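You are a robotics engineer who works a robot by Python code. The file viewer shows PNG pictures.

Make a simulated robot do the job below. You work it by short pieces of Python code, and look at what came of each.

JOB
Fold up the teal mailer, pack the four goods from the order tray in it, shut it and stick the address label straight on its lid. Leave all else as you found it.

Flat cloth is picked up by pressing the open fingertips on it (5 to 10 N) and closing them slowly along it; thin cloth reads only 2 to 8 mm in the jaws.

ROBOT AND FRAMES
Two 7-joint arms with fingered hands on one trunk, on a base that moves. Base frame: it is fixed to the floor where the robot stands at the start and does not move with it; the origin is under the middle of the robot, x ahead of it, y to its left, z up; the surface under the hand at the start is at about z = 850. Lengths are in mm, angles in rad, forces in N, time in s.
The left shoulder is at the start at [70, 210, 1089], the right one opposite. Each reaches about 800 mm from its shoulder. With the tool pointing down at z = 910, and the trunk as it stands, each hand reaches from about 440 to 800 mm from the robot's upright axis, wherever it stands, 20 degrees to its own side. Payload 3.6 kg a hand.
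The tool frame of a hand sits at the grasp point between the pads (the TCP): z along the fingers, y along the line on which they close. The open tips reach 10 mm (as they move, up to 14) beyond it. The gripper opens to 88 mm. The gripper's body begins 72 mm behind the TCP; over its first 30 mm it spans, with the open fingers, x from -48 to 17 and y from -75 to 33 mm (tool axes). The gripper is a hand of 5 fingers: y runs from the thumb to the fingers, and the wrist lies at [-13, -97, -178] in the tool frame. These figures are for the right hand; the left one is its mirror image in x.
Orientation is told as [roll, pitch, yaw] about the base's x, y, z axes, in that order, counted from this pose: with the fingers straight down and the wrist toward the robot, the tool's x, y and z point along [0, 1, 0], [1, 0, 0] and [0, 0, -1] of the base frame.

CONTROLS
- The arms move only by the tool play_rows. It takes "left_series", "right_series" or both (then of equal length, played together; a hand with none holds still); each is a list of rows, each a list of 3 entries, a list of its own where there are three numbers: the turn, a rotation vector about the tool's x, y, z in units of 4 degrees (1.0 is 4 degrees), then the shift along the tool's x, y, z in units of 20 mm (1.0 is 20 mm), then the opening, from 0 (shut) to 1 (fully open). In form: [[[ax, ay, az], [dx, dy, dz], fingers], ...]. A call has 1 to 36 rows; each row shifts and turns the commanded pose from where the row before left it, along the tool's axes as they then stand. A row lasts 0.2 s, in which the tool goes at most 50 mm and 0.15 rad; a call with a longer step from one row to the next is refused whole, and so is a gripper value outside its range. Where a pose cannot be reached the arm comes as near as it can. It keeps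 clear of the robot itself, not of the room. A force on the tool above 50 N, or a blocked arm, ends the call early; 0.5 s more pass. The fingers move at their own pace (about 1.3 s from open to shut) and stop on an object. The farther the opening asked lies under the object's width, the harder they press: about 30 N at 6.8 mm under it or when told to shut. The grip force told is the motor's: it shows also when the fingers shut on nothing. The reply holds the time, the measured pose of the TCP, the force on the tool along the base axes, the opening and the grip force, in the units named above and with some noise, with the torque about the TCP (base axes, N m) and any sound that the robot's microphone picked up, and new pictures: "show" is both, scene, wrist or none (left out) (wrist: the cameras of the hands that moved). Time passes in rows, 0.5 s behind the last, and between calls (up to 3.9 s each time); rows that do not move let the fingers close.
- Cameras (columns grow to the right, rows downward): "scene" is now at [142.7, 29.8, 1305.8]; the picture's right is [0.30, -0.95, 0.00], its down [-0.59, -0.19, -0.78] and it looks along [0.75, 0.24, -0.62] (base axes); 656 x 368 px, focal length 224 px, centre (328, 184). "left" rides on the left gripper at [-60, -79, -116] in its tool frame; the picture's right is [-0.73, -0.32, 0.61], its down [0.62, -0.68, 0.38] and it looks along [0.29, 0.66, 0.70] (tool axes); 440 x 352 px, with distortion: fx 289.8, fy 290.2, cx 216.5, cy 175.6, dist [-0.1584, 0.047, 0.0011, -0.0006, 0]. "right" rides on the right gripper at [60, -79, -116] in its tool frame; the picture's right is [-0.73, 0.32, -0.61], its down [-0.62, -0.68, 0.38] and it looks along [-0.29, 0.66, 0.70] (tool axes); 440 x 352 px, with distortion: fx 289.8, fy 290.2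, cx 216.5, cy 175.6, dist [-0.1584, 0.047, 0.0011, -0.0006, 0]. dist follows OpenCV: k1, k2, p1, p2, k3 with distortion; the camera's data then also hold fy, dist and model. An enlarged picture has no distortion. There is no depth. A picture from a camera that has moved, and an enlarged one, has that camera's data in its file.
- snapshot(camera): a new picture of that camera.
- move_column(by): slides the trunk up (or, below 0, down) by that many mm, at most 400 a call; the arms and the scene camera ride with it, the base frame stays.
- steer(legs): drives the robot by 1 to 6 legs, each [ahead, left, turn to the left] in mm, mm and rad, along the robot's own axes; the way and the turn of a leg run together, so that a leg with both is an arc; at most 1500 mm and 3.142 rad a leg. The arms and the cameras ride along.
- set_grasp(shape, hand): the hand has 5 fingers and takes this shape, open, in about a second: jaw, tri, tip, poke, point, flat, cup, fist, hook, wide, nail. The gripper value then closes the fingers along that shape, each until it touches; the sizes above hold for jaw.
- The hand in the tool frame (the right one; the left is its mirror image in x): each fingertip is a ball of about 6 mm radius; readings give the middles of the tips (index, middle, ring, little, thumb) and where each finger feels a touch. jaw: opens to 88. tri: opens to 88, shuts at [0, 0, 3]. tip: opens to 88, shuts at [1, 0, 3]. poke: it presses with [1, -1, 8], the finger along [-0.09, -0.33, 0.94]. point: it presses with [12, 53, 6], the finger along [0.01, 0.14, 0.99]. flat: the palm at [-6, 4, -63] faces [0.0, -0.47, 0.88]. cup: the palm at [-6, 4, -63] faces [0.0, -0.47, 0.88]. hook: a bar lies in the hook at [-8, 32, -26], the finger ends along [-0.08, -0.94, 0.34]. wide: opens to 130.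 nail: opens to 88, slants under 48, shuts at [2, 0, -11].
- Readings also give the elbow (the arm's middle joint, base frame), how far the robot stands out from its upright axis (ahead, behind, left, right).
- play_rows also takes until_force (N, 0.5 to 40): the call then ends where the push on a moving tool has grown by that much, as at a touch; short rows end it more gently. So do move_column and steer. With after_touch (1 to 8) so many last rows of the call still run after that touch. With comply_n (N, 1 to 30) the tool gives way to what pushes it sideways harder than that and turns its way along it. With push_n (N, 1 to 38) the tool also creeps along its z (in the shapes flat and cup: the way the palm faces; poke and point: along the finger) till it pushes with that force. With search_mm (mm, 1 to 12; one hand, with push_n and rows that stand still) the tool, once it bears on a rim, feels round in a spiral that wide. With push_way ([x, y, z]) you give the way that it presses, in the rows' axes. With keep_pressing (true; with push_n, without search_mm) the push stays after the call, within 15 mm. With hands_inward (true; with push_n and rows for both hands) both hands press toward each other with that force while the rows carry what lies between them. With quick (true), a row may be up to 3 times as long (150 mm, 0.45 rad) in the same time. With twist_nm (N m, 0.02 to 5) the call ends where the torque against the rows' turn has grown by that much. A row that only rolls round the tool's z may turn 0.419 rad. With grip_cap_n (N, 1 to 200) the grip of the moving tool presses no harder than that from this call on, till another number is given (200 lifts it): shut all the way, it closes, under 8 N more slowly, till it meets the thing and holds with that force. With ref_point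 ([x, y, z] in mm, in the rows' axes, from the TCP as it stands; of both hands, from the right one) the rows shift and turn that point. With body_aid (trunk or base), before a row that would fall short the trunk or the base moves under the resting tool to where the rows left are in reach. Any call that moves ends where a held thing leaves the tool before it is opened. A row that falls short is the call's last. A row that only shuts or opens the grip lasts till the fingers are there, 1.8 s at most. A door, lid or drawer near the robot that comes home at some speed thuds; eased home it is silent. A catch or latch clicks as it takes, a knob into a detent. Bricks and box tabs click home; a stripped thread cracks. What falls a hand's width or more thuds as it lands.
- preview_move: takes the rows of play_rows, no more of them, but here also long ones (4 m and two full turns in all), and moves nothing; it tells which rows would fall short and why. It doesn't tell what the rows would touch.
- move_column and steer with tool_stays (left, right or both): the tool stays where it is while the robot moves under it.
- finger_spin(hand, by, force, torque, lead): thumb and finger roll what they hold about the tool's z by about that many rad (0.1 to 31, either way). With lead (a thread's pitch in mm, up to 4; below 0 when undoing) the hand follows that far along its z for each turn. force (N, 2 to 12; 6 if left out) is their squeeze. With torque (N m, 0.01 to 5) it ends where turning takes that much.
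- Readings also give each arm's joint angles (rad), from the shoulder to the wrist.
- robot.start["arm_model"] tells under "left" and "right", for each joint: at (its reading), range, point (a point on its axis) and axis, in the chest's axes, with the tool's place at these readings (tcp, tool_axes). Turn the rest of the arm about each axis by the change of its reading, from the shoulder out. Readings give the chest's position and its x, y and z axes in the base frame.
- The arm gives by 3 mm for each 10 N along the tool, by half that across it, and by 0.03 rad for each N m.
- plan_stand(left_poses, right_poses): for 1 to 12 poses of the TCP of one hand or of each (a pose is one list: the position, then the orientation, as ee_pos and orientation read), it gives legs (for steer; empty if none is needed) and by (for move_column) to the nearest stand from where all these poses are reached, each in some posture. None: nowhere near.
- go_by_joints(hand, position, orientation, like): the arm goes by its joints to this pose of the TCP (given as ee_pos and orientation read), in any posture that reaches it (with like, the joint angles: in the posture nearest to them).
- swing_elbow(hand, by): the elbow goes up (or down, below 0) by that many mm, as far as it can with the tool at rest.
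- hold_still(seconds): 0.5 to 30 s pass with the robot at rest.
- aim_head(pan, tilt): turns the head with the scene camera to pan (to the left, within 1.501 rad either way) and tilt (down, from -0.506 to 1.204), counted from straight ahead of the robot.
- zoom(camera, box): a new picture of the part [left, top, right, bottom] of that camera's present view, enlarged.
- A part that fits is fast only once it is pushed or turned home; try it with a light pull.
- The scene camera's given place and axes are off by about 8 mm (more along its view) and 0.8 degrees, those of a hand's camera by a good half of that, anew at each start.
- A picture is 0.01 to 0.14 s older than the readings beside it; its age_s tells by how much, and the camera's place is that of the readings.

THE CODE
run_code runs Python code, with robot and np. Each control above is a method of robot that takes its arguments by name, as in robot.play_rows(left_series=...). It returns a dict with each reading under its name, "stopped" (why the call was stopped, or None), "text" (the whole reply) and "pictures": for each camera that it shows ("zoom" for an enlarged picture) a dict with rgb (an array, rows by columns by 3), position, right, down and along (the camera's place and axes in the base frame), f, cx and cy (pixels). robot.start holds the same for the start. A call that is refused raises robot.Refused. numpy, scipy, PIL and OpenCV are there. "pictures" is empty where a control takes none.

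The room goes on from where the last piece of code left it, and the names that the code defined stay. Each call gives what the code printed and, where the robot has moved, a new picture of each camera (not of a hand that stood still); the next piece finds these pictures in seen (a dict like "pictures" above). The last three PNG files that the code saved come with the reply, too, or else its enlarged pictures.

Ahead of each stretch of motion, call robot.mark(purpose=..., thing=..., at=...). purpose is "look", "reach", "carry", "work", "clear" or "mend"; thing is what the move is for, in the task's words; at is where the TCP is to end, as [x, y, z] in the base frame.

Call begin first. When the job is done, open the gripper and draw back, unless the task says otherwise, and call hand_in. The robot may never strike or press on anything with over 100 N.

Request:
begin()

```text
The code runs in /workdir/runs/start0.
time_s: 0.0
left_ee_pos: [405.8, 328.1, 1054.2]
left_orientation: [-0.001, 0.003, 0.001]
left_force: [0.7, 0.6, 0.9]
left_ft_torque: [0.0, -0.02, -0.01]
left_grip_width: 87.5
left_grasp_force: 0.1
left_shape: jaw
left_fingertips: [[-3.9, 49.0, 1.6], [8.4, 49.9, 2.5], [23.5, 50.6, 0.4], [35.6, 48.1, -15.8], [0.1, -49.9, 1.3]]
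left_joint angles: [0.288, 1.78, 0.155, 2.267, 1.588, -1.285, 0.747]
left_elbow: [78.5, 507.1, 1164.0]
right_ee_pos: [560.3, -97.5, 1145.3]
right_orientation: [0.001, 0.002, 0.0]
right_force: [-0.6, 0.2, 0.3]
right_ft_torque: [-0.04, -0.03, 0.0]
right_grip_width: 87.4
right_grasp_force: 0.0
right_shape: jaw
right_fingertips: [[5.4, 48.6, 2.3], [-8.7, 50.6, 2.8], [-23.1, 50.2, 0.7], [-35.6, 47.4, -15.9], [0.5, -50.5, 1.3]]
right_joint angles: [2.231, 0.532, -1.737, 1.557, -1.559, 1.412, -2.119]
right_elbow: [293.9, -339.9, 1257.6]
trunk travel left (down, up): [-625.0, 315.0]
robot x, y, heading: [-1.5, 3.1, 0.002]
stands out: [624.0, 267.0, 584.0, 410.0]
chest position: [2.0, 1.2, 1088.4]
chest axes: [[1.0, 0.0, -0.0022], [0.0, 1.0, -0.0009], [0.0022, 0.0009, 1.0]]
head pan, tilt: [0.307, 0.668]
at 0 s; pictures: scene, right, left
```

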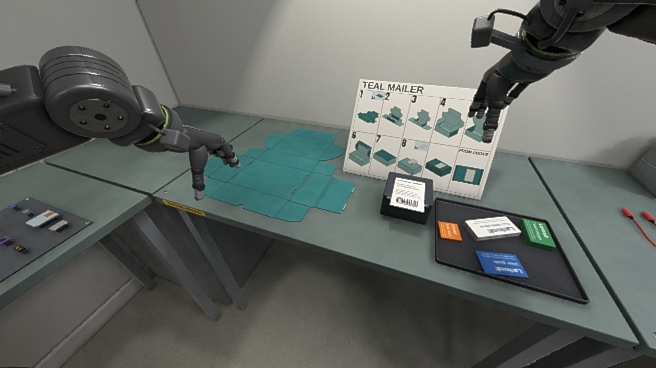

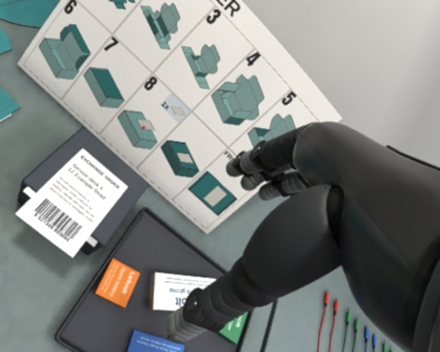

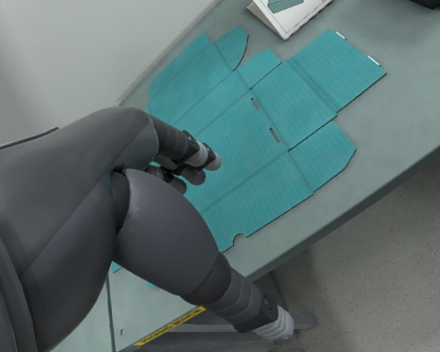

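```python
from PIL import Image
import os
print(robot.start.keys())
def sv(p,name,scale=1):
    im=Image.fromarray(p['rgb'])
    if scale!=1: im=im.resize((int(im.width*scale),int(im.height*scale)),Image.LANCZOS)
    im.save(name)
z=robot.zoom(camera='scene',box=[335,70,505,205]); p=z['pictures']['zoom']; print(p['rgb'].shape,{k:v for k,v in p.items() if k!='rgb'}); sv(p,'a.png')
z2=robot.zoom(camera='scene',box=[185,115,365,235]); p=z2['pictures']['zoom']; sv(p,'b.png')
z3=robot.zoom(camera='scene',box=[370,165,600,310]); p=z3['pictures']['zoom']; sv(p,'c.png')
print(robot.start['arm_model'])
```

```text
dict_keys(['stopped', 'text', 'time_s', 'left_ee_pos', 'left_orientation', 'left_force', 'left_ft_torque', 'left_grip_width', 'left_grasp_force', 'left_shape', 'left_fingertips', 'left_joint angles', 'left_elbow', 'right_ee_pos', 'right_orientation', 'right_force', 'right_ft_torque', 'right_grip_width', 'right_grasp_force', 'right_shape', 'right_fingertips', 'right_joint angles', 'right_elbow', 'trunk travel left (down, up)', 'robot x, y, heading', 'stands out', 'chest position', 'chest axes', 'head pan, tilt', 'pictures', 'arm_model'])
(368, 656, 3) {'position': array([ 142.7,   29.8, 1305.8]), 'right': array([ 3.028e-01, -9.531e-01,  2.000e-04]), 'down': array([-0.5929, -0.1885, -0.7829]), 'along': array([ 0.7462,  0.237 , -0.6221]), 'f': 609.4, 'cx': 77.2, 'cy': 310.8, 'age_s': 0.029}
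{'left': {'at': [0.28728, 1.77936, 0.15533, 2.26771, 1.58808, -1.28456, 0.74787], 'range': [[-1.15192, 2.96706], [-0.40143, 2.56563], [-2.56563, 2.56563], [0.03491, 2.51327], [-2.86234, 2.86234], [-1.41372, 1.41372], [-3.00197, 3.00197]], 'point': [[67.6, 141.4, 0.4], [67.6, 209.3, 0.5], [62.1, 299.3, 18.8], [75.8, 508.4, 74.1], [159.4, 468.8, 105.1], [304.1, 339.6, 144.6], [337.4, 339.6, 100.8]], 'axis': [[0.0, -1.0, -0.0009], [0.9584, -0.0003, 0.2855], [0.0591, -0.9781, -0.1994], [0.4243, 0.2054, -0.8819], [-0.7308, 0.6527, -0.1996], [-0.5419, -0.7327, -0.4118], [-0.6045, -0.0006, 0.7966]], 'slides': [False, False, False, False, False, False, False], 'tcp': [401.6, 327.1, -32.9], 'tool_axes': [[0.0002, 1.0, 0.0009], [1.0, -0.0002, 0.0033], [0.0033, 0.0009, -1.0]]}, 'right': {'at': [2.23001, 0.53267, -1.73643, 1.55753, -1.55788, 1.41145, -2.11883], 'range': [[-1.15192, 2.96706], [-0.40143, 2.56563], [-2.56563, 2.56563], [0.03491, 2.51327], [-2.86234, 2.86234], [-1.41372, 1.41372], [-3.00197, 3.00197]], 'point': [[67.6, -143.4, 0.2], [67.6, -211.3, 0.1], [130.1, -258.1, 48.8], [290.6, -342.5, 167.5], [357.3, -279.1, 200.1], [457.4, -112.3, 236.8], [490.7, -112.2, 193.0]], 'axis': [[0.0, -1.0, -0.0009], [0.6143, 0.0007, -0.7891], [0.6797, -0.5084, 0.5287], [-0.5398, 0.1413, 0.8299], [0.5056, 0.8426, 0.1854], [-0.68, 0.5214, -0.5155], [0.6046, 0.0009, -0.7966]], 'slides': [False, False, False, False, False, False, False], 'tcp': [554.9, -99.5, 59.3], 'tool_axes': [[-0.0001, 1.0, 0.001], [1.0, 0.0001, 0.0034], [0.0034, 0.001, -1.0]]}}
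at 0 s; pictures: a.png, b.png, c.png
```

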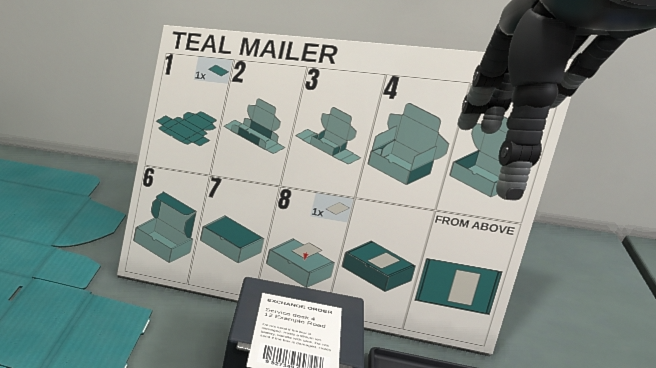

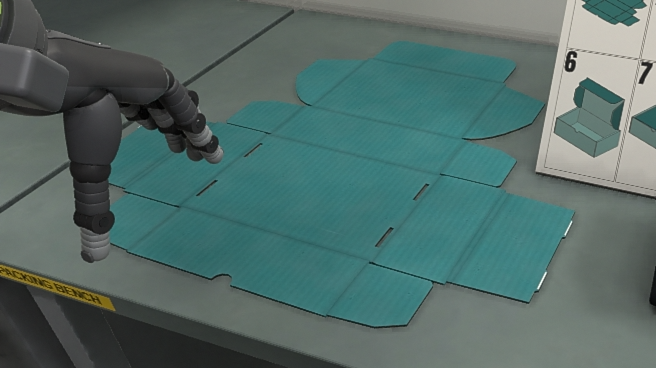

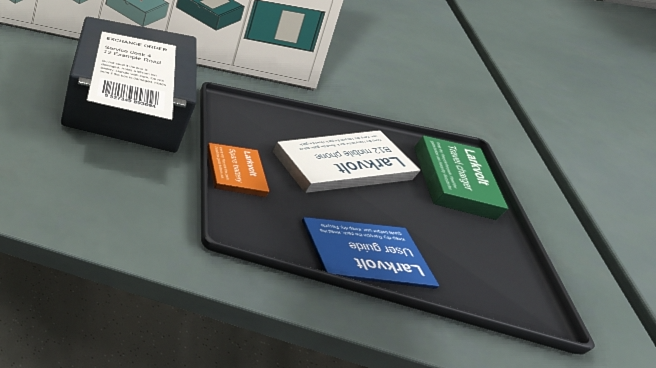

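```python
def zm(cam,box,name,scale=1.5):
    z=robot.zoom(camera=cam,box=box); p=z['pictures']['zoom']; sv(p,name,scale); return p
zm('scene',[352,86,440,140],'a.png',2)
zm('scene',[405,92,495,146],'b.png',2)
zm('scene',[343,130,440,185],'c.png',2)
```

```text
at 0 s; pictures: a.png, b.png, c.png
```

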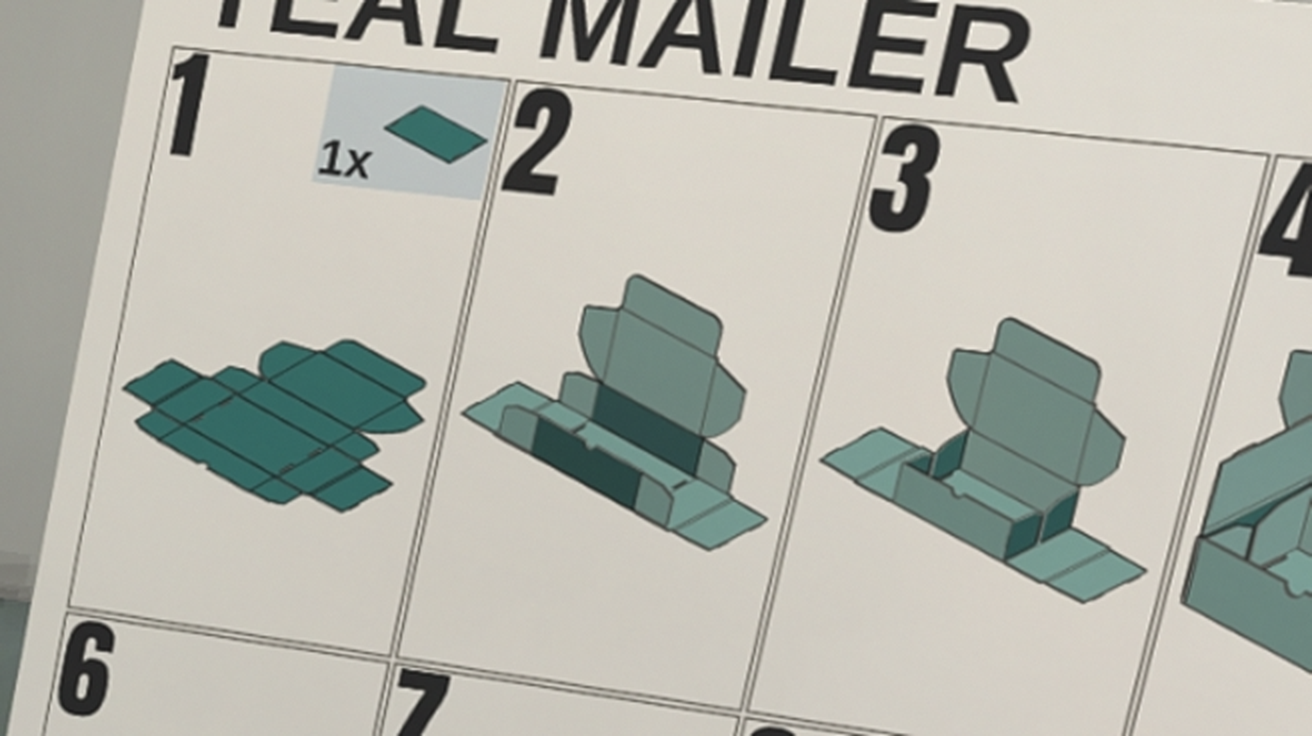

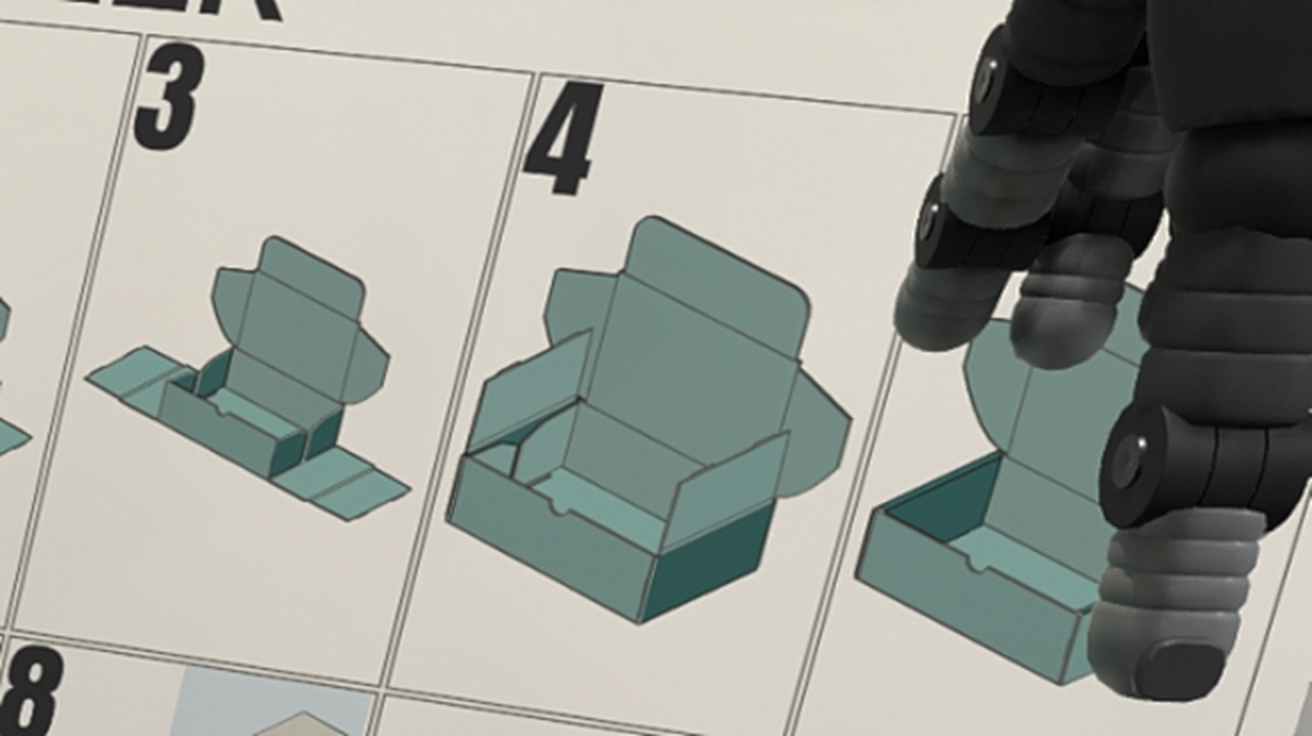

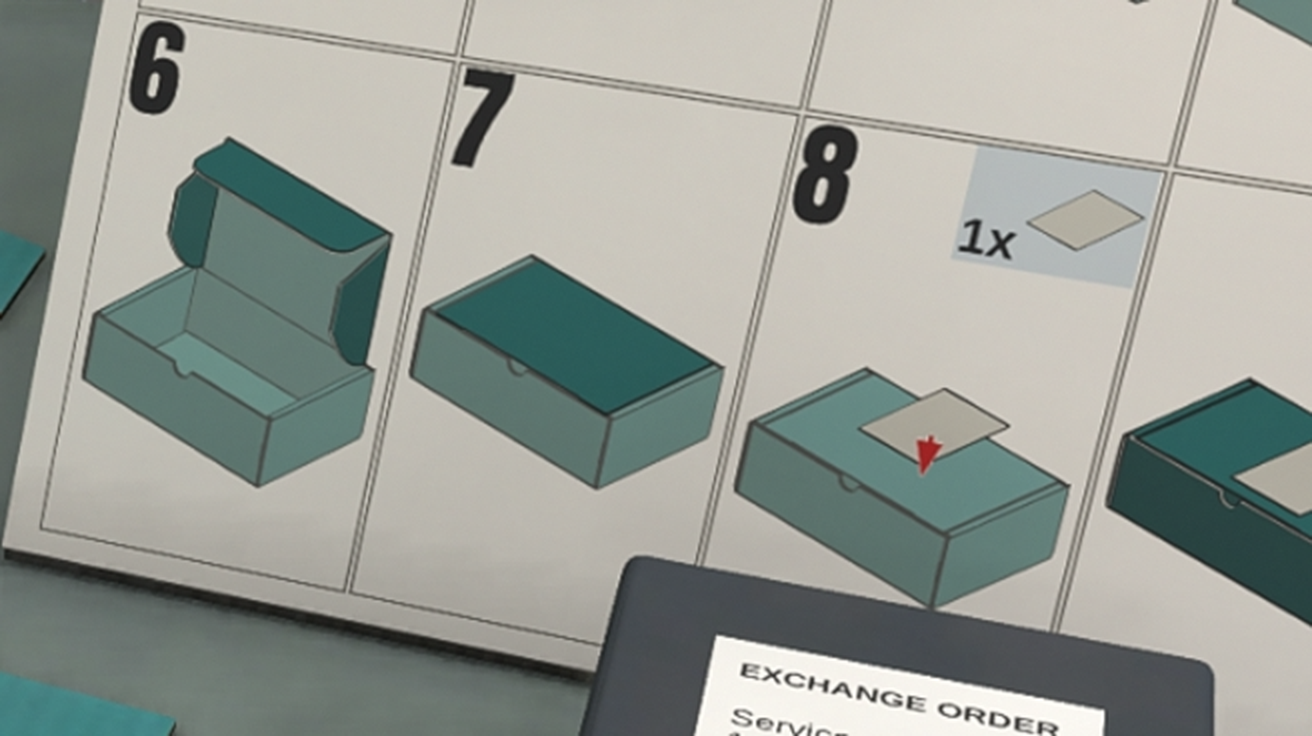

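```python
zm('right',[110,0,260,120],'a.png',2.5)
zm('right',[20,10,170,130],'b.png',2.5)
zm('right',[180,50,310,170],'c.png',2.5)
```

```text
at 0 s; pictures: a.png, b.png, c.png
```

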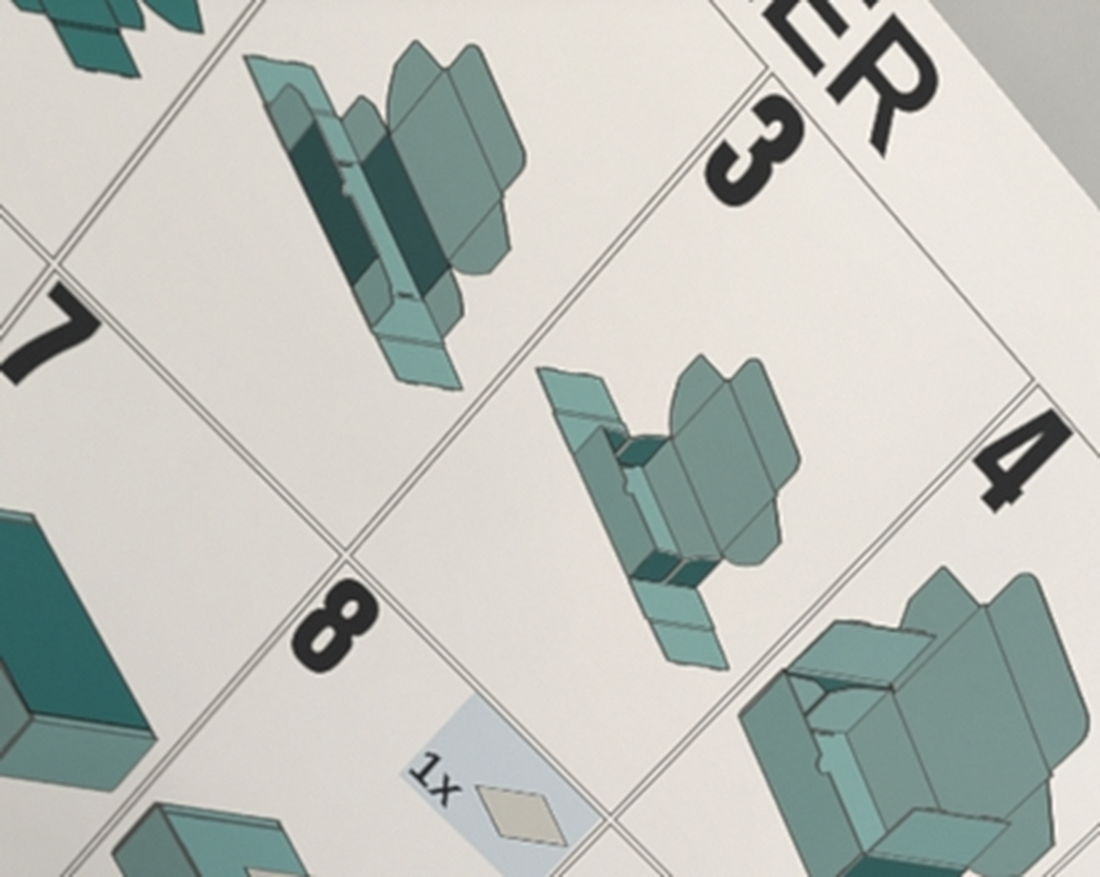

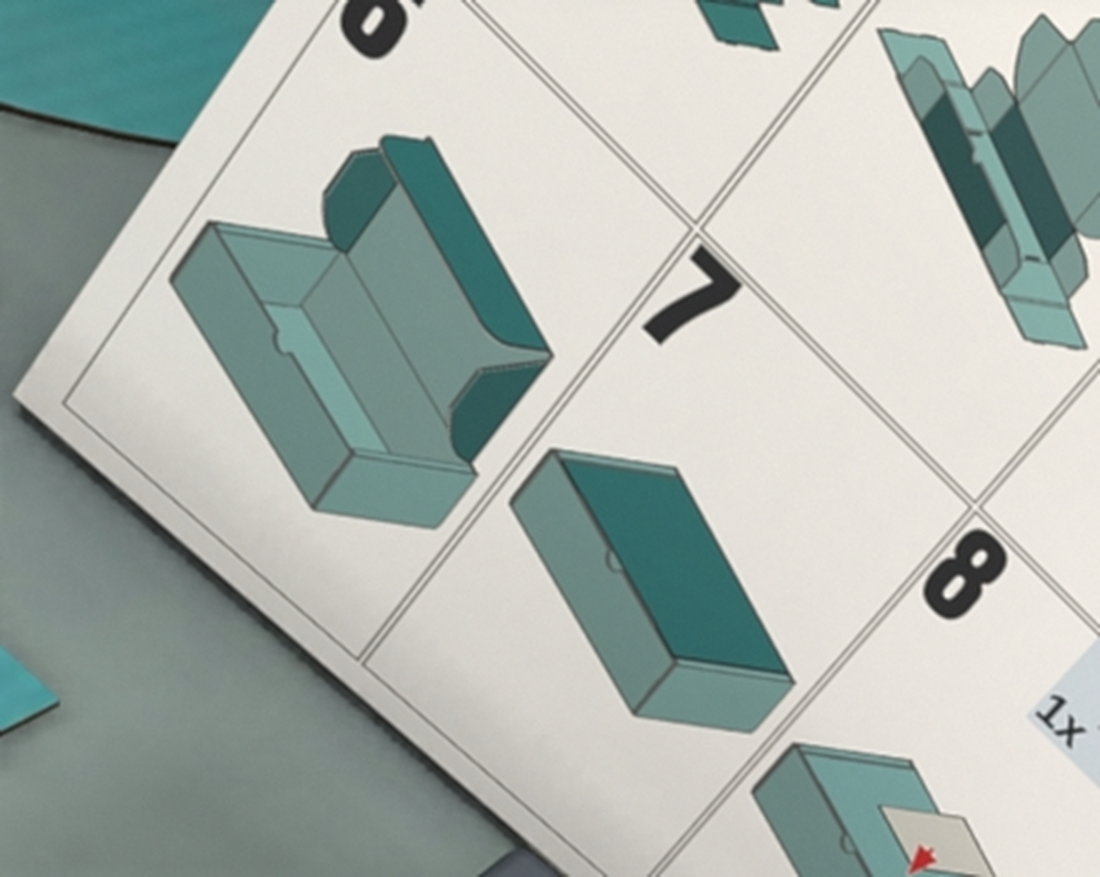

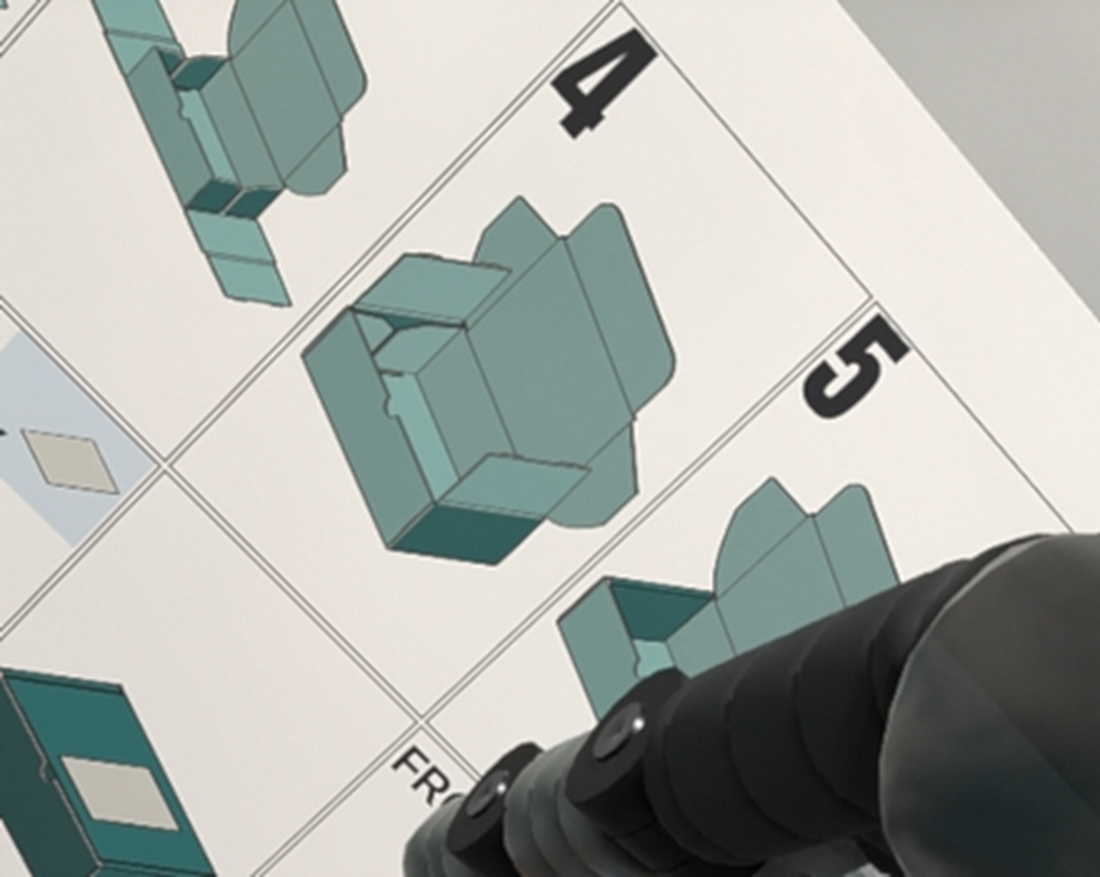

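```python
import cv2
from scipy.spatial.transform import Rotation as Rot
np.set_printoptions(precision=2,suppress=True,linewidth=160)
def proj(p,X):
    X=np.asarray(X,float); d=X-np.array(p['position'])
    x=d@np.array(p['right']); y=d@np.array(p['down']); z=d@np.array(p['along'])
    a=x/z; b=y/z
    if p.get('dist') is not None:
        k1,k2,p1,p2,k3=p['dist']; r2=a*a+b*b; s=1+k1*r2+k2*r2*r2+k3*r2**3
        a,b=a*s+2*p1*a*b+p2*(r2+2*a*a), b*s+p1*(r2+2*b*b)+2*p2*a*b
    u=p['cx']+p['f']*a; v=p['cy']+p.get('fy',p['f'])*b
    u=np.where(z>1,u,-1e4); v=np.where(z>1,v,-1e4)
    return np.stack([u,v],-1)
def ray(p,u,v):
    a=(u-p['cx'])/p['f']; b=(v-p['cy'])/p.get('fy',p['f'])
    if p.get('dist') is not None:
        q=cv2.undistortPoints(np.array([[[a,b]]],float),np.eye(3),np.array(p['dist'],float))[0,0]; a,b=q
    d=a*np.array(p['right'])+b*np.array(p['down'])+np.array(p['along'])
    return np.array(p['position'],float),d/np.linalg.norm(d)
def onz(p,u,v,z=850):
    o,d=ray(p,u,v); return o+d*(z-o[2])/d[2]
def tri(*obs):
    A=np.zeros((3,3)); b=np.zeros(3); rs=[]
    for p,u,v in obs:
        o,d=ray(p,u,v); M=np.eye(3)-np.outer(d,d); A+=M; b+=M@o; rs.append((o,M))
    X=np.linalg.solve(A,b); return X,[float(np.linalg.norm(M@(X-o))) for o,M in rs]
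def rect(ps,x0,x1,y0,y1,z=850,s=2.0,grid=50,name=None):
    # picture: up=+x, right=-y
    H=int((x1-x0)*s); W=int((y1-y0)*s)
    xs=x1-(np.arange(H)+.5)/s; ys=y1-(np.arange(W)+.5)/s
    X=np.stack([np.repeat(xs[:,None],W,1),np.repeat(ys[None],H,0),np.full((H,W),float(z))],-1)
    out=np.zeros((H,W,3),np.uint8)
    if isinstance(ps,dict): ps=[ps]
    for p in ps:
        uv=proj(p,X).astype(np.float32)
        h,w=p['rgb'].shape[:2]
        m=(uv[...,0]>1)&(uv[...,0]<w-2)&(uv[...,1]>1)&(uv[...,1]<h-2)
        im=cv2.remap(p['rgb'],uv[...,0]-.5,uv[...,1]-.5,cv2.INTER_CUBIC)
        out[m]=im[m]
    if grid:
        for x in np.arange(np.ceil(x0/grid)*grid,x1,grid):
            r=int((x1-x)*s); cv2.line(out,(0,r),(14,r),(255,255,0),1); cv2.putText(out,str(int(x)),(15,r+4),0,.4,(255,255,0),1)
            for y in np.arange(np.ceil(y0/grid)*grid,y1,grid):
                c=int((y1-y)*s); cv2.drawMarker(out,(c,r),(255,255,0),cv2.MARKER_CROSS,5,1)
        for y in np.arange(np.ceil(y0/grid)*grid,y1,grid):
            c=int((y1-y)*s); cv2.putText(out,str(int(y)),(c-12,12),0,.4,(255,255,0),1)
    if name: Image.fromarray(out).save(name)
    return out
def Z(cam,box): return robot.zoom(camera=cam,box=[int(b) for b in box])['pictures']['zoom']
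S0=robot.start['pictures']
tiles=[S0['scene']]+[Z('scene',[x,y,x+110,y+62]) for x in (170,260) for y in (115,170)]
rect(tiles,440,960,100,680,name='a.png')
ltiles=[S0['left']]+[Z('left',[x,y,x+150,y+120]) for x in (120,250) for y in (10,110,200)]
rect(ltiles,440,960,100,680,name='b.png')
rect([S0['scene'],S0['left']],200,1200,-600,900,s=.8,grid=100,name='c.png')
```

```text
at 0 s; pictures: a.png, b.png, c.png
```

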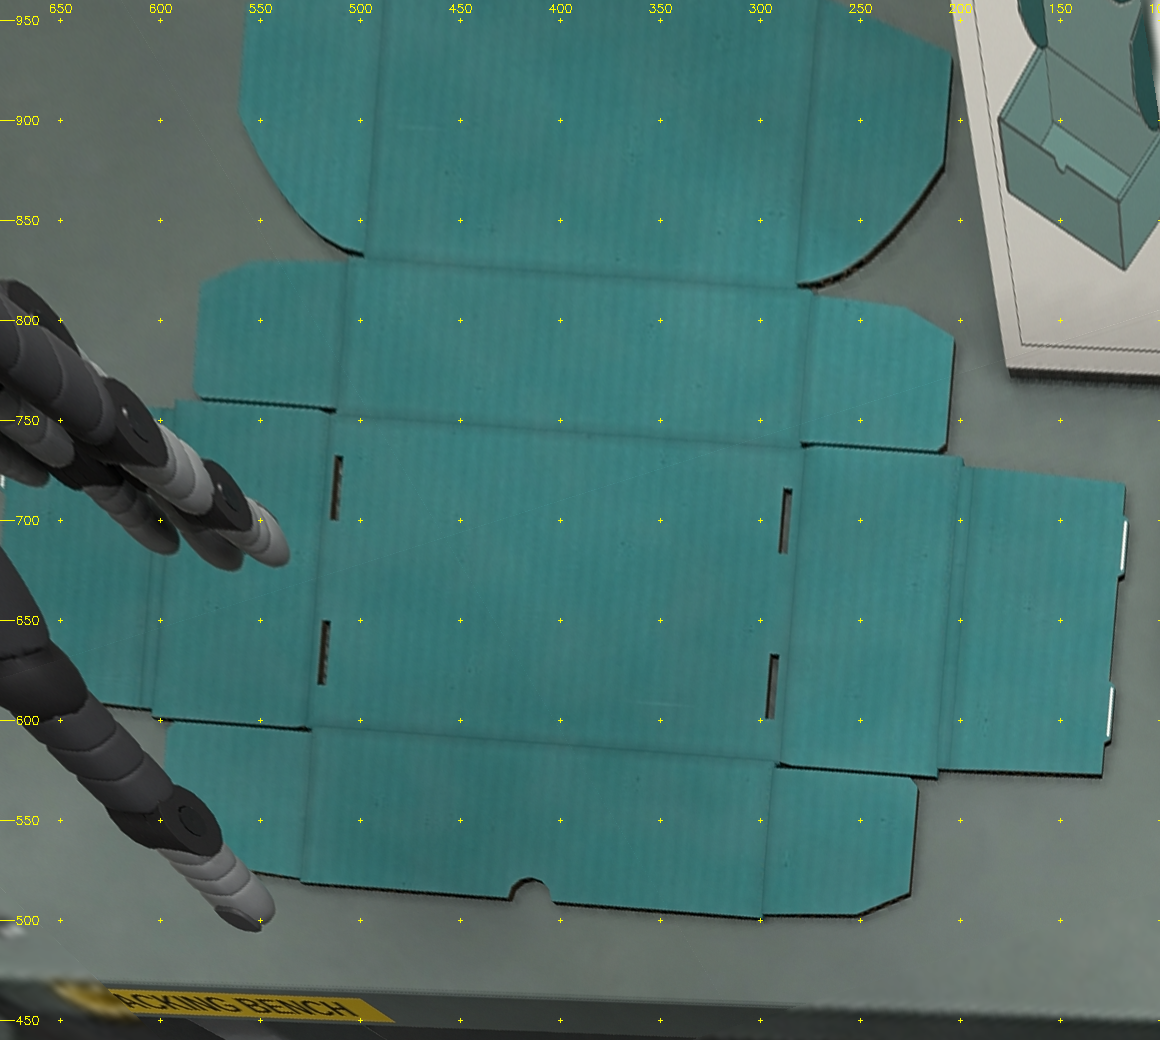

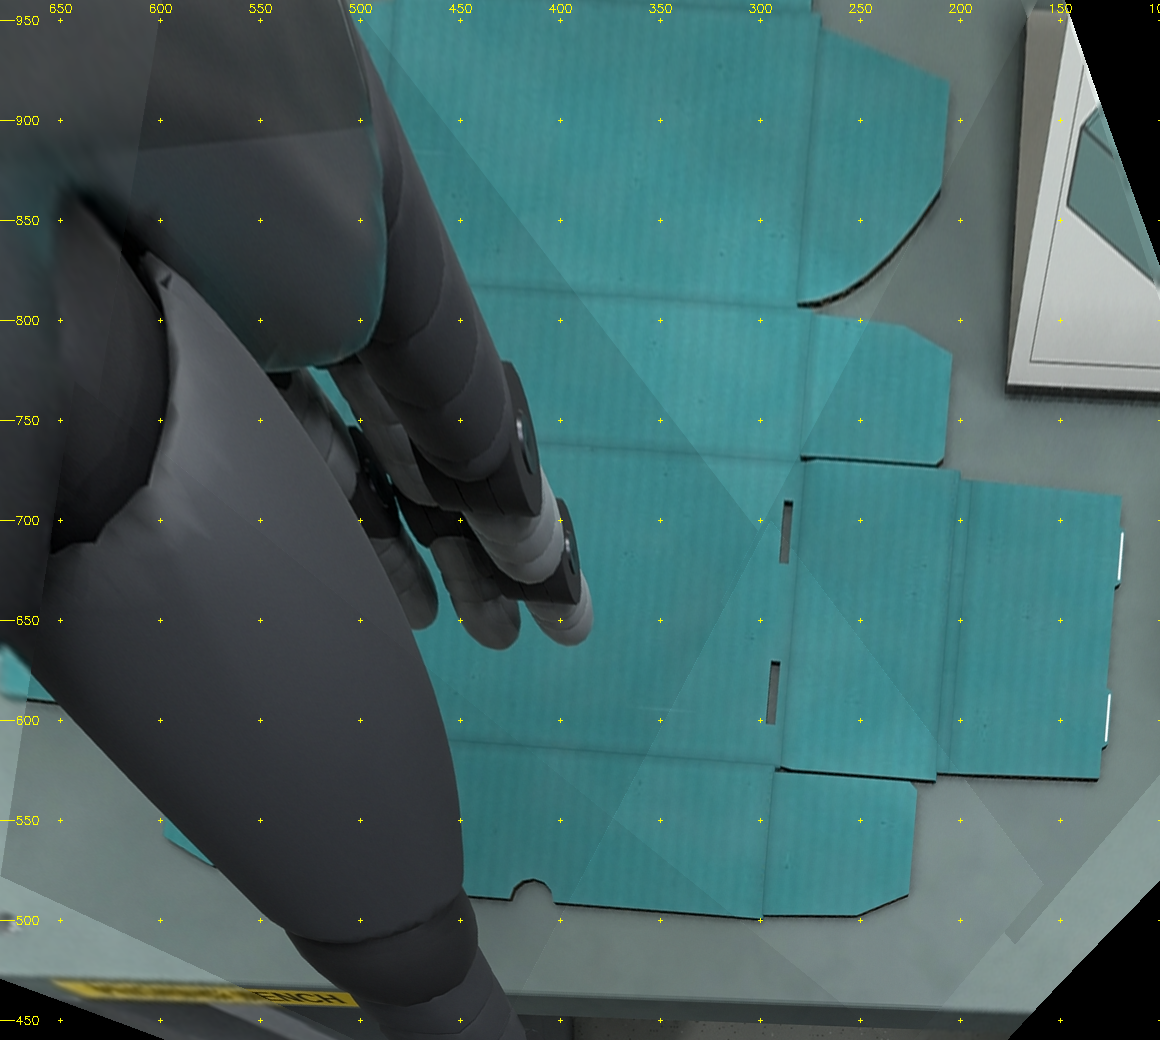

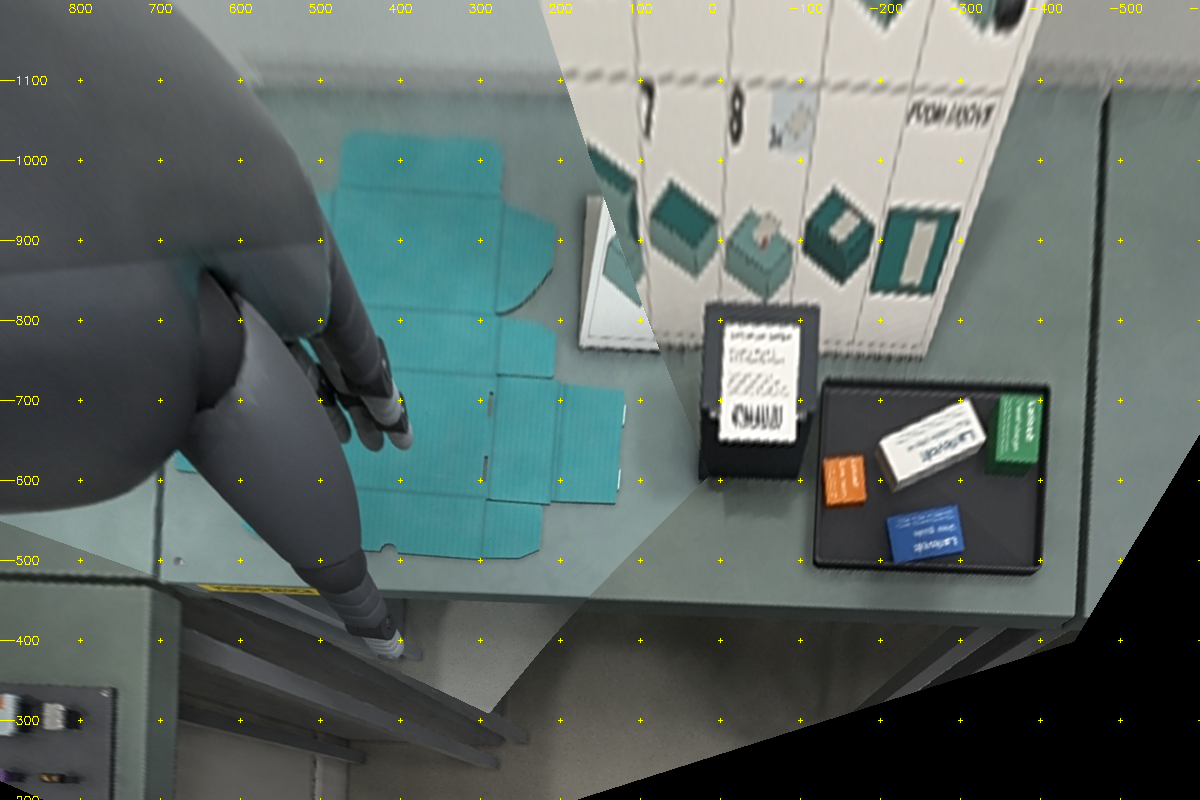

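```python
zm('scene',[280,180,360,228],'a.png',2)
zm('left',[290,20,400,108],'b.png',2.5)
zm('left',[260,110,370,198],'c.png',2.5)
```

```text
at 0 s; pictures: a.png, b.png, c.png
```

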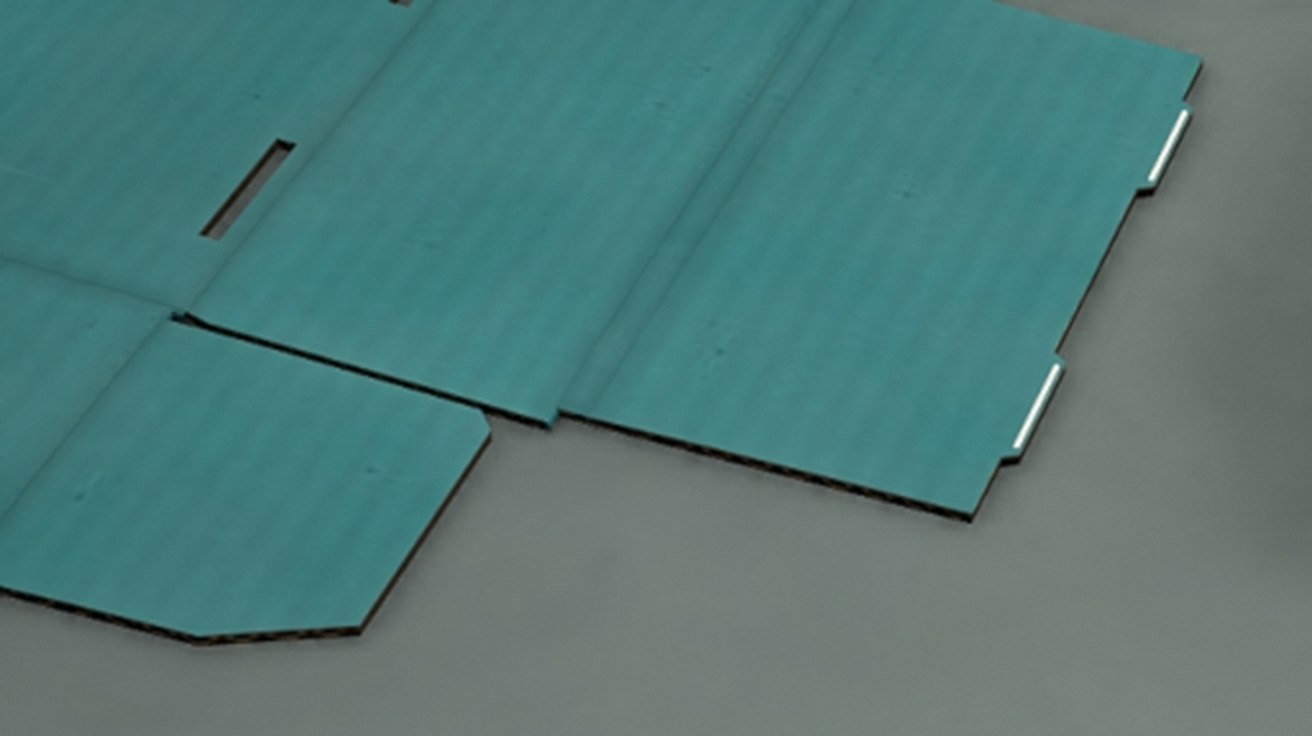

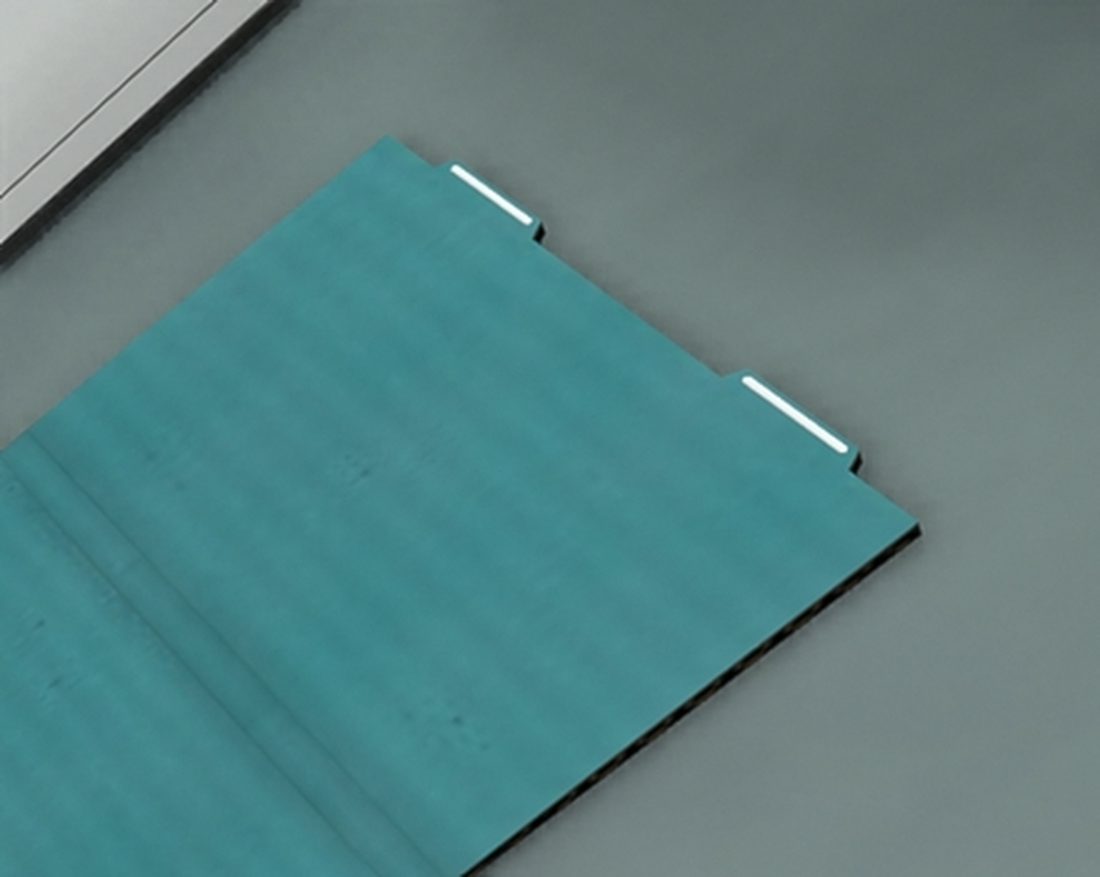

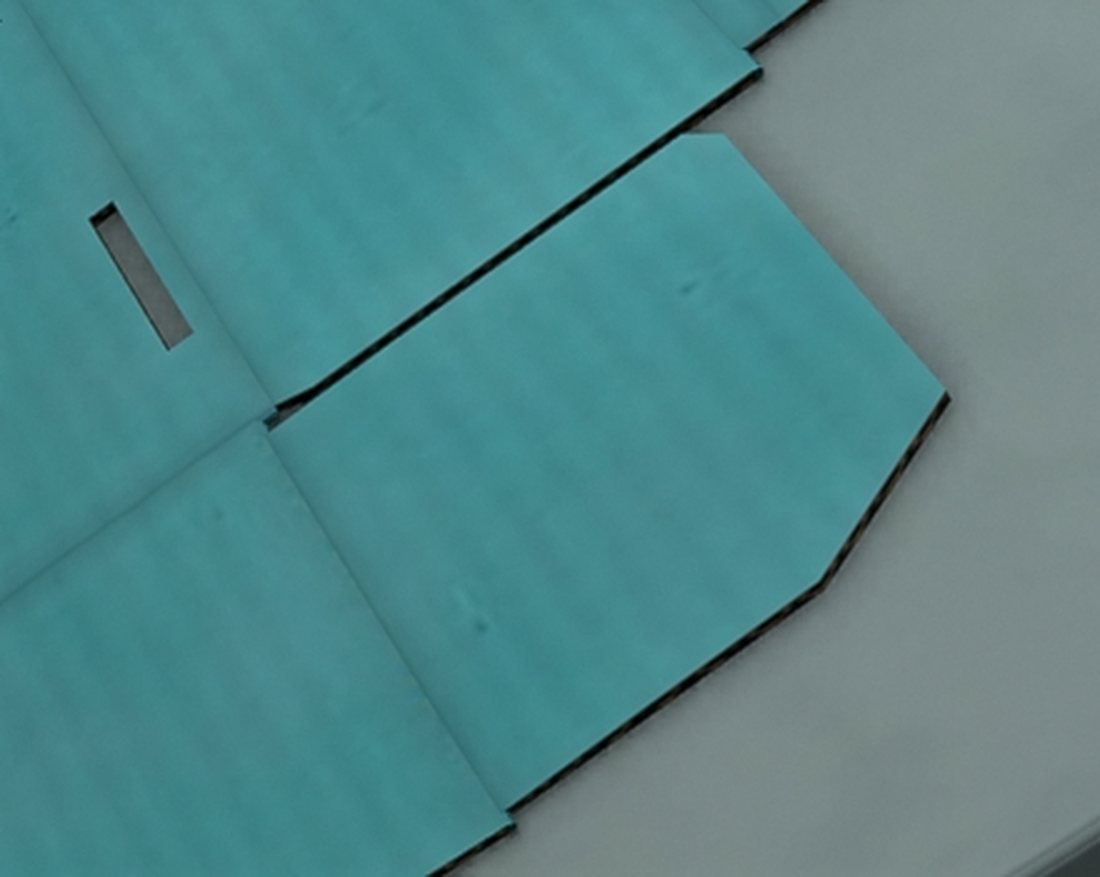

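```python
zm('scene',[255,120,350,173],'a.png',2)
zm('scene',[365,165,455,230],'b.png',2)
zm('right',[5,120,155,270],'c.png',2.5)
```

```text
at 0 s; pictures: a.png, b.png, c.png
```

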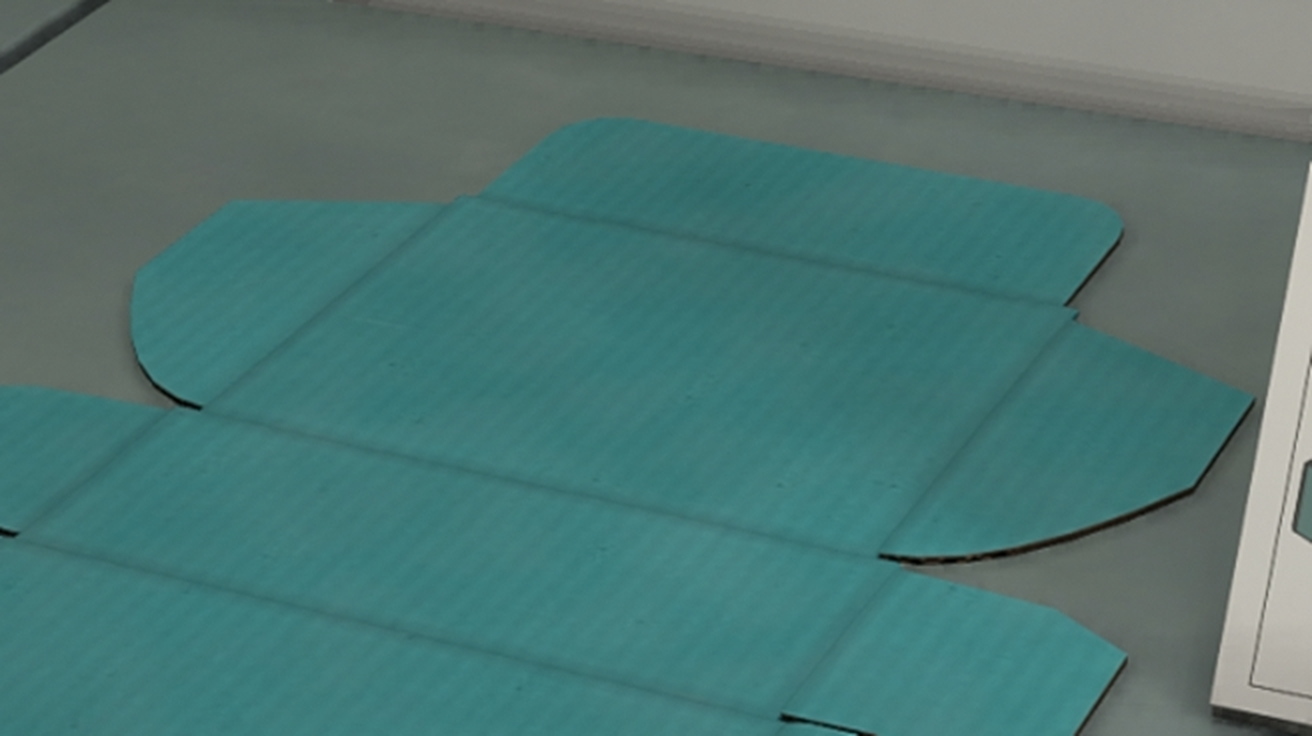

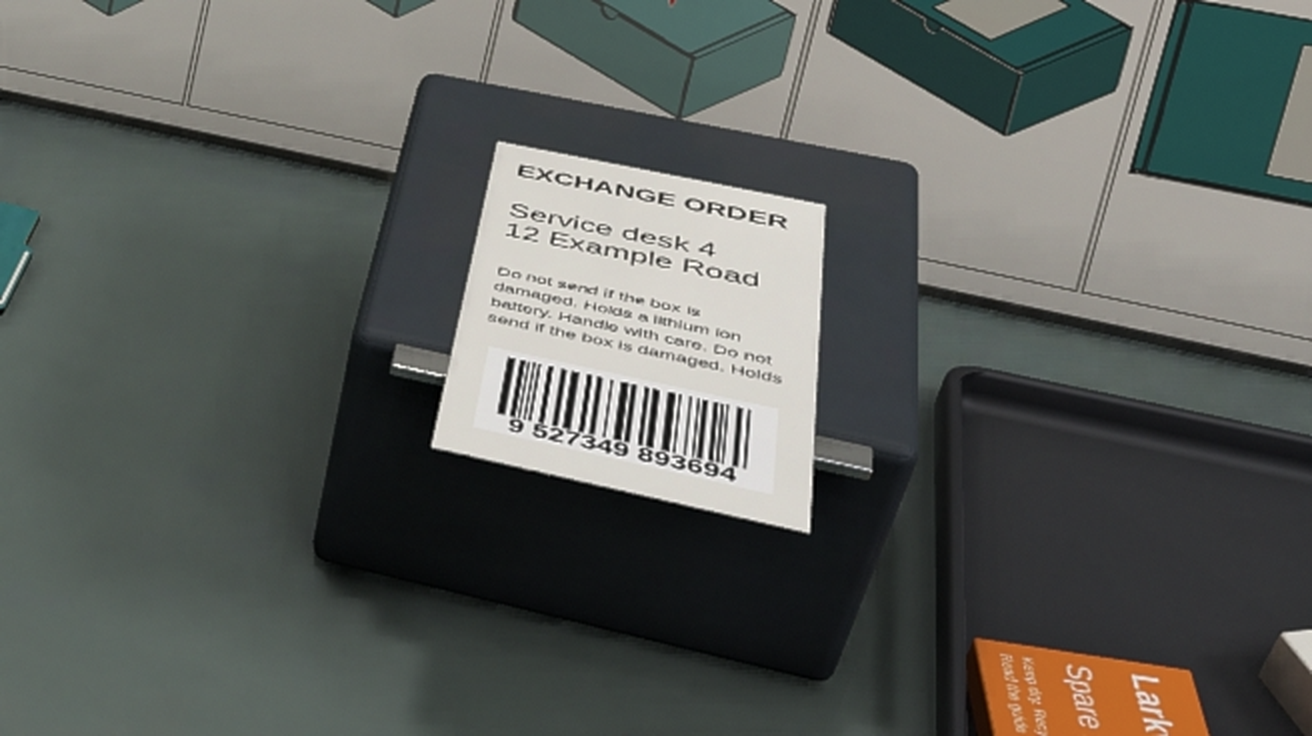

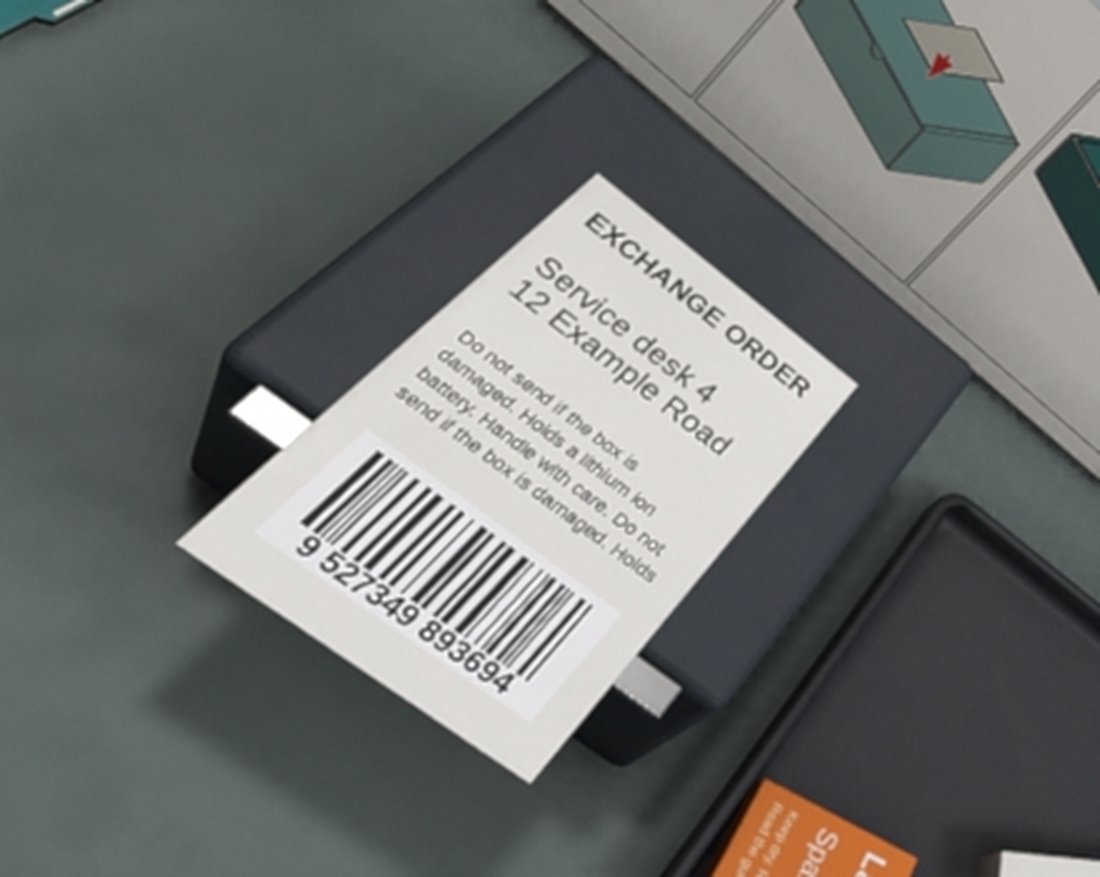

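```python
def rectb(ps,c,th,a0,a1,b0,b1,z=852,s=2.0,grid=20,name=None):
    H=int((a1-a0)*s); W=int((b1-b0)*s)
    A=a1-(np.arange(H)+.5)/s; B=b1-(np.arange(W)+.5)/s
    A,B=np.meshgrid(A,B,indexing='ij')
    X=np.stack([c[0]+A*np.cos(th)-B*np.sin(th),c[1]+A*np.sin(th)+B*np.cos(th),np.full(A.shape,float(z))],-1)
    out=np.zeros((H,W,3),np.uint8)
    if isinstance(ps,dict): ps=[ps]
    for p in ps:
        uv=proj(p,X).astype(np.float32); h,w=p['rgb'].shape[:2]
        m=(uv[...,0]>1)&(uv[...,0]<w-2)&(uv[...,1]>1)&(uv[...,1]<h-2)
        im=cv2.remap(p['rgb'],uv[...,0]-.5,uv[...,1]-.5,cv2.INTER_CUBIC); out[m]=im[m]
    if grid:
        for x in np.arange(np.ceil(a0/grid)*grid,a1,grid):
            r=int((a1-x)*s); cv2.putText(out,str(int(x)),(1,r+4),0,.35,(255,255,0),1)
            for y in np.arange(np.ceil(b0/grid)*grid,b1,grid):
                cc=int((b1-y)*s); cv2.circle(out,(cc,r),1,(255,255,0),-1)
        for y in np.arange(np.ceil(b0/grid)*grid,b1,grid):
            cc=int((b1-y)*s); cv2.putText(out,str(int(y)),(cc-12,10),0,.35,(255,255,0),1)
    if name: Image.fromarray(out).save(name)
    return out
rectb(ltiles,[657,400],np.radians(-4.2),-170,170,-300,20,s=3.5,name='a.png')
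rectb(ltiles,[657,400],np.radians(-4.2),120,400,-220,100,s=3.5,name='b.png')
rectb(tiles,[659,400],np.radians(-4.2),-170,410,-300,300,s=2,name='c.png')
```

```text
at 0 s; pictures: a.png, b.png, c.png
```

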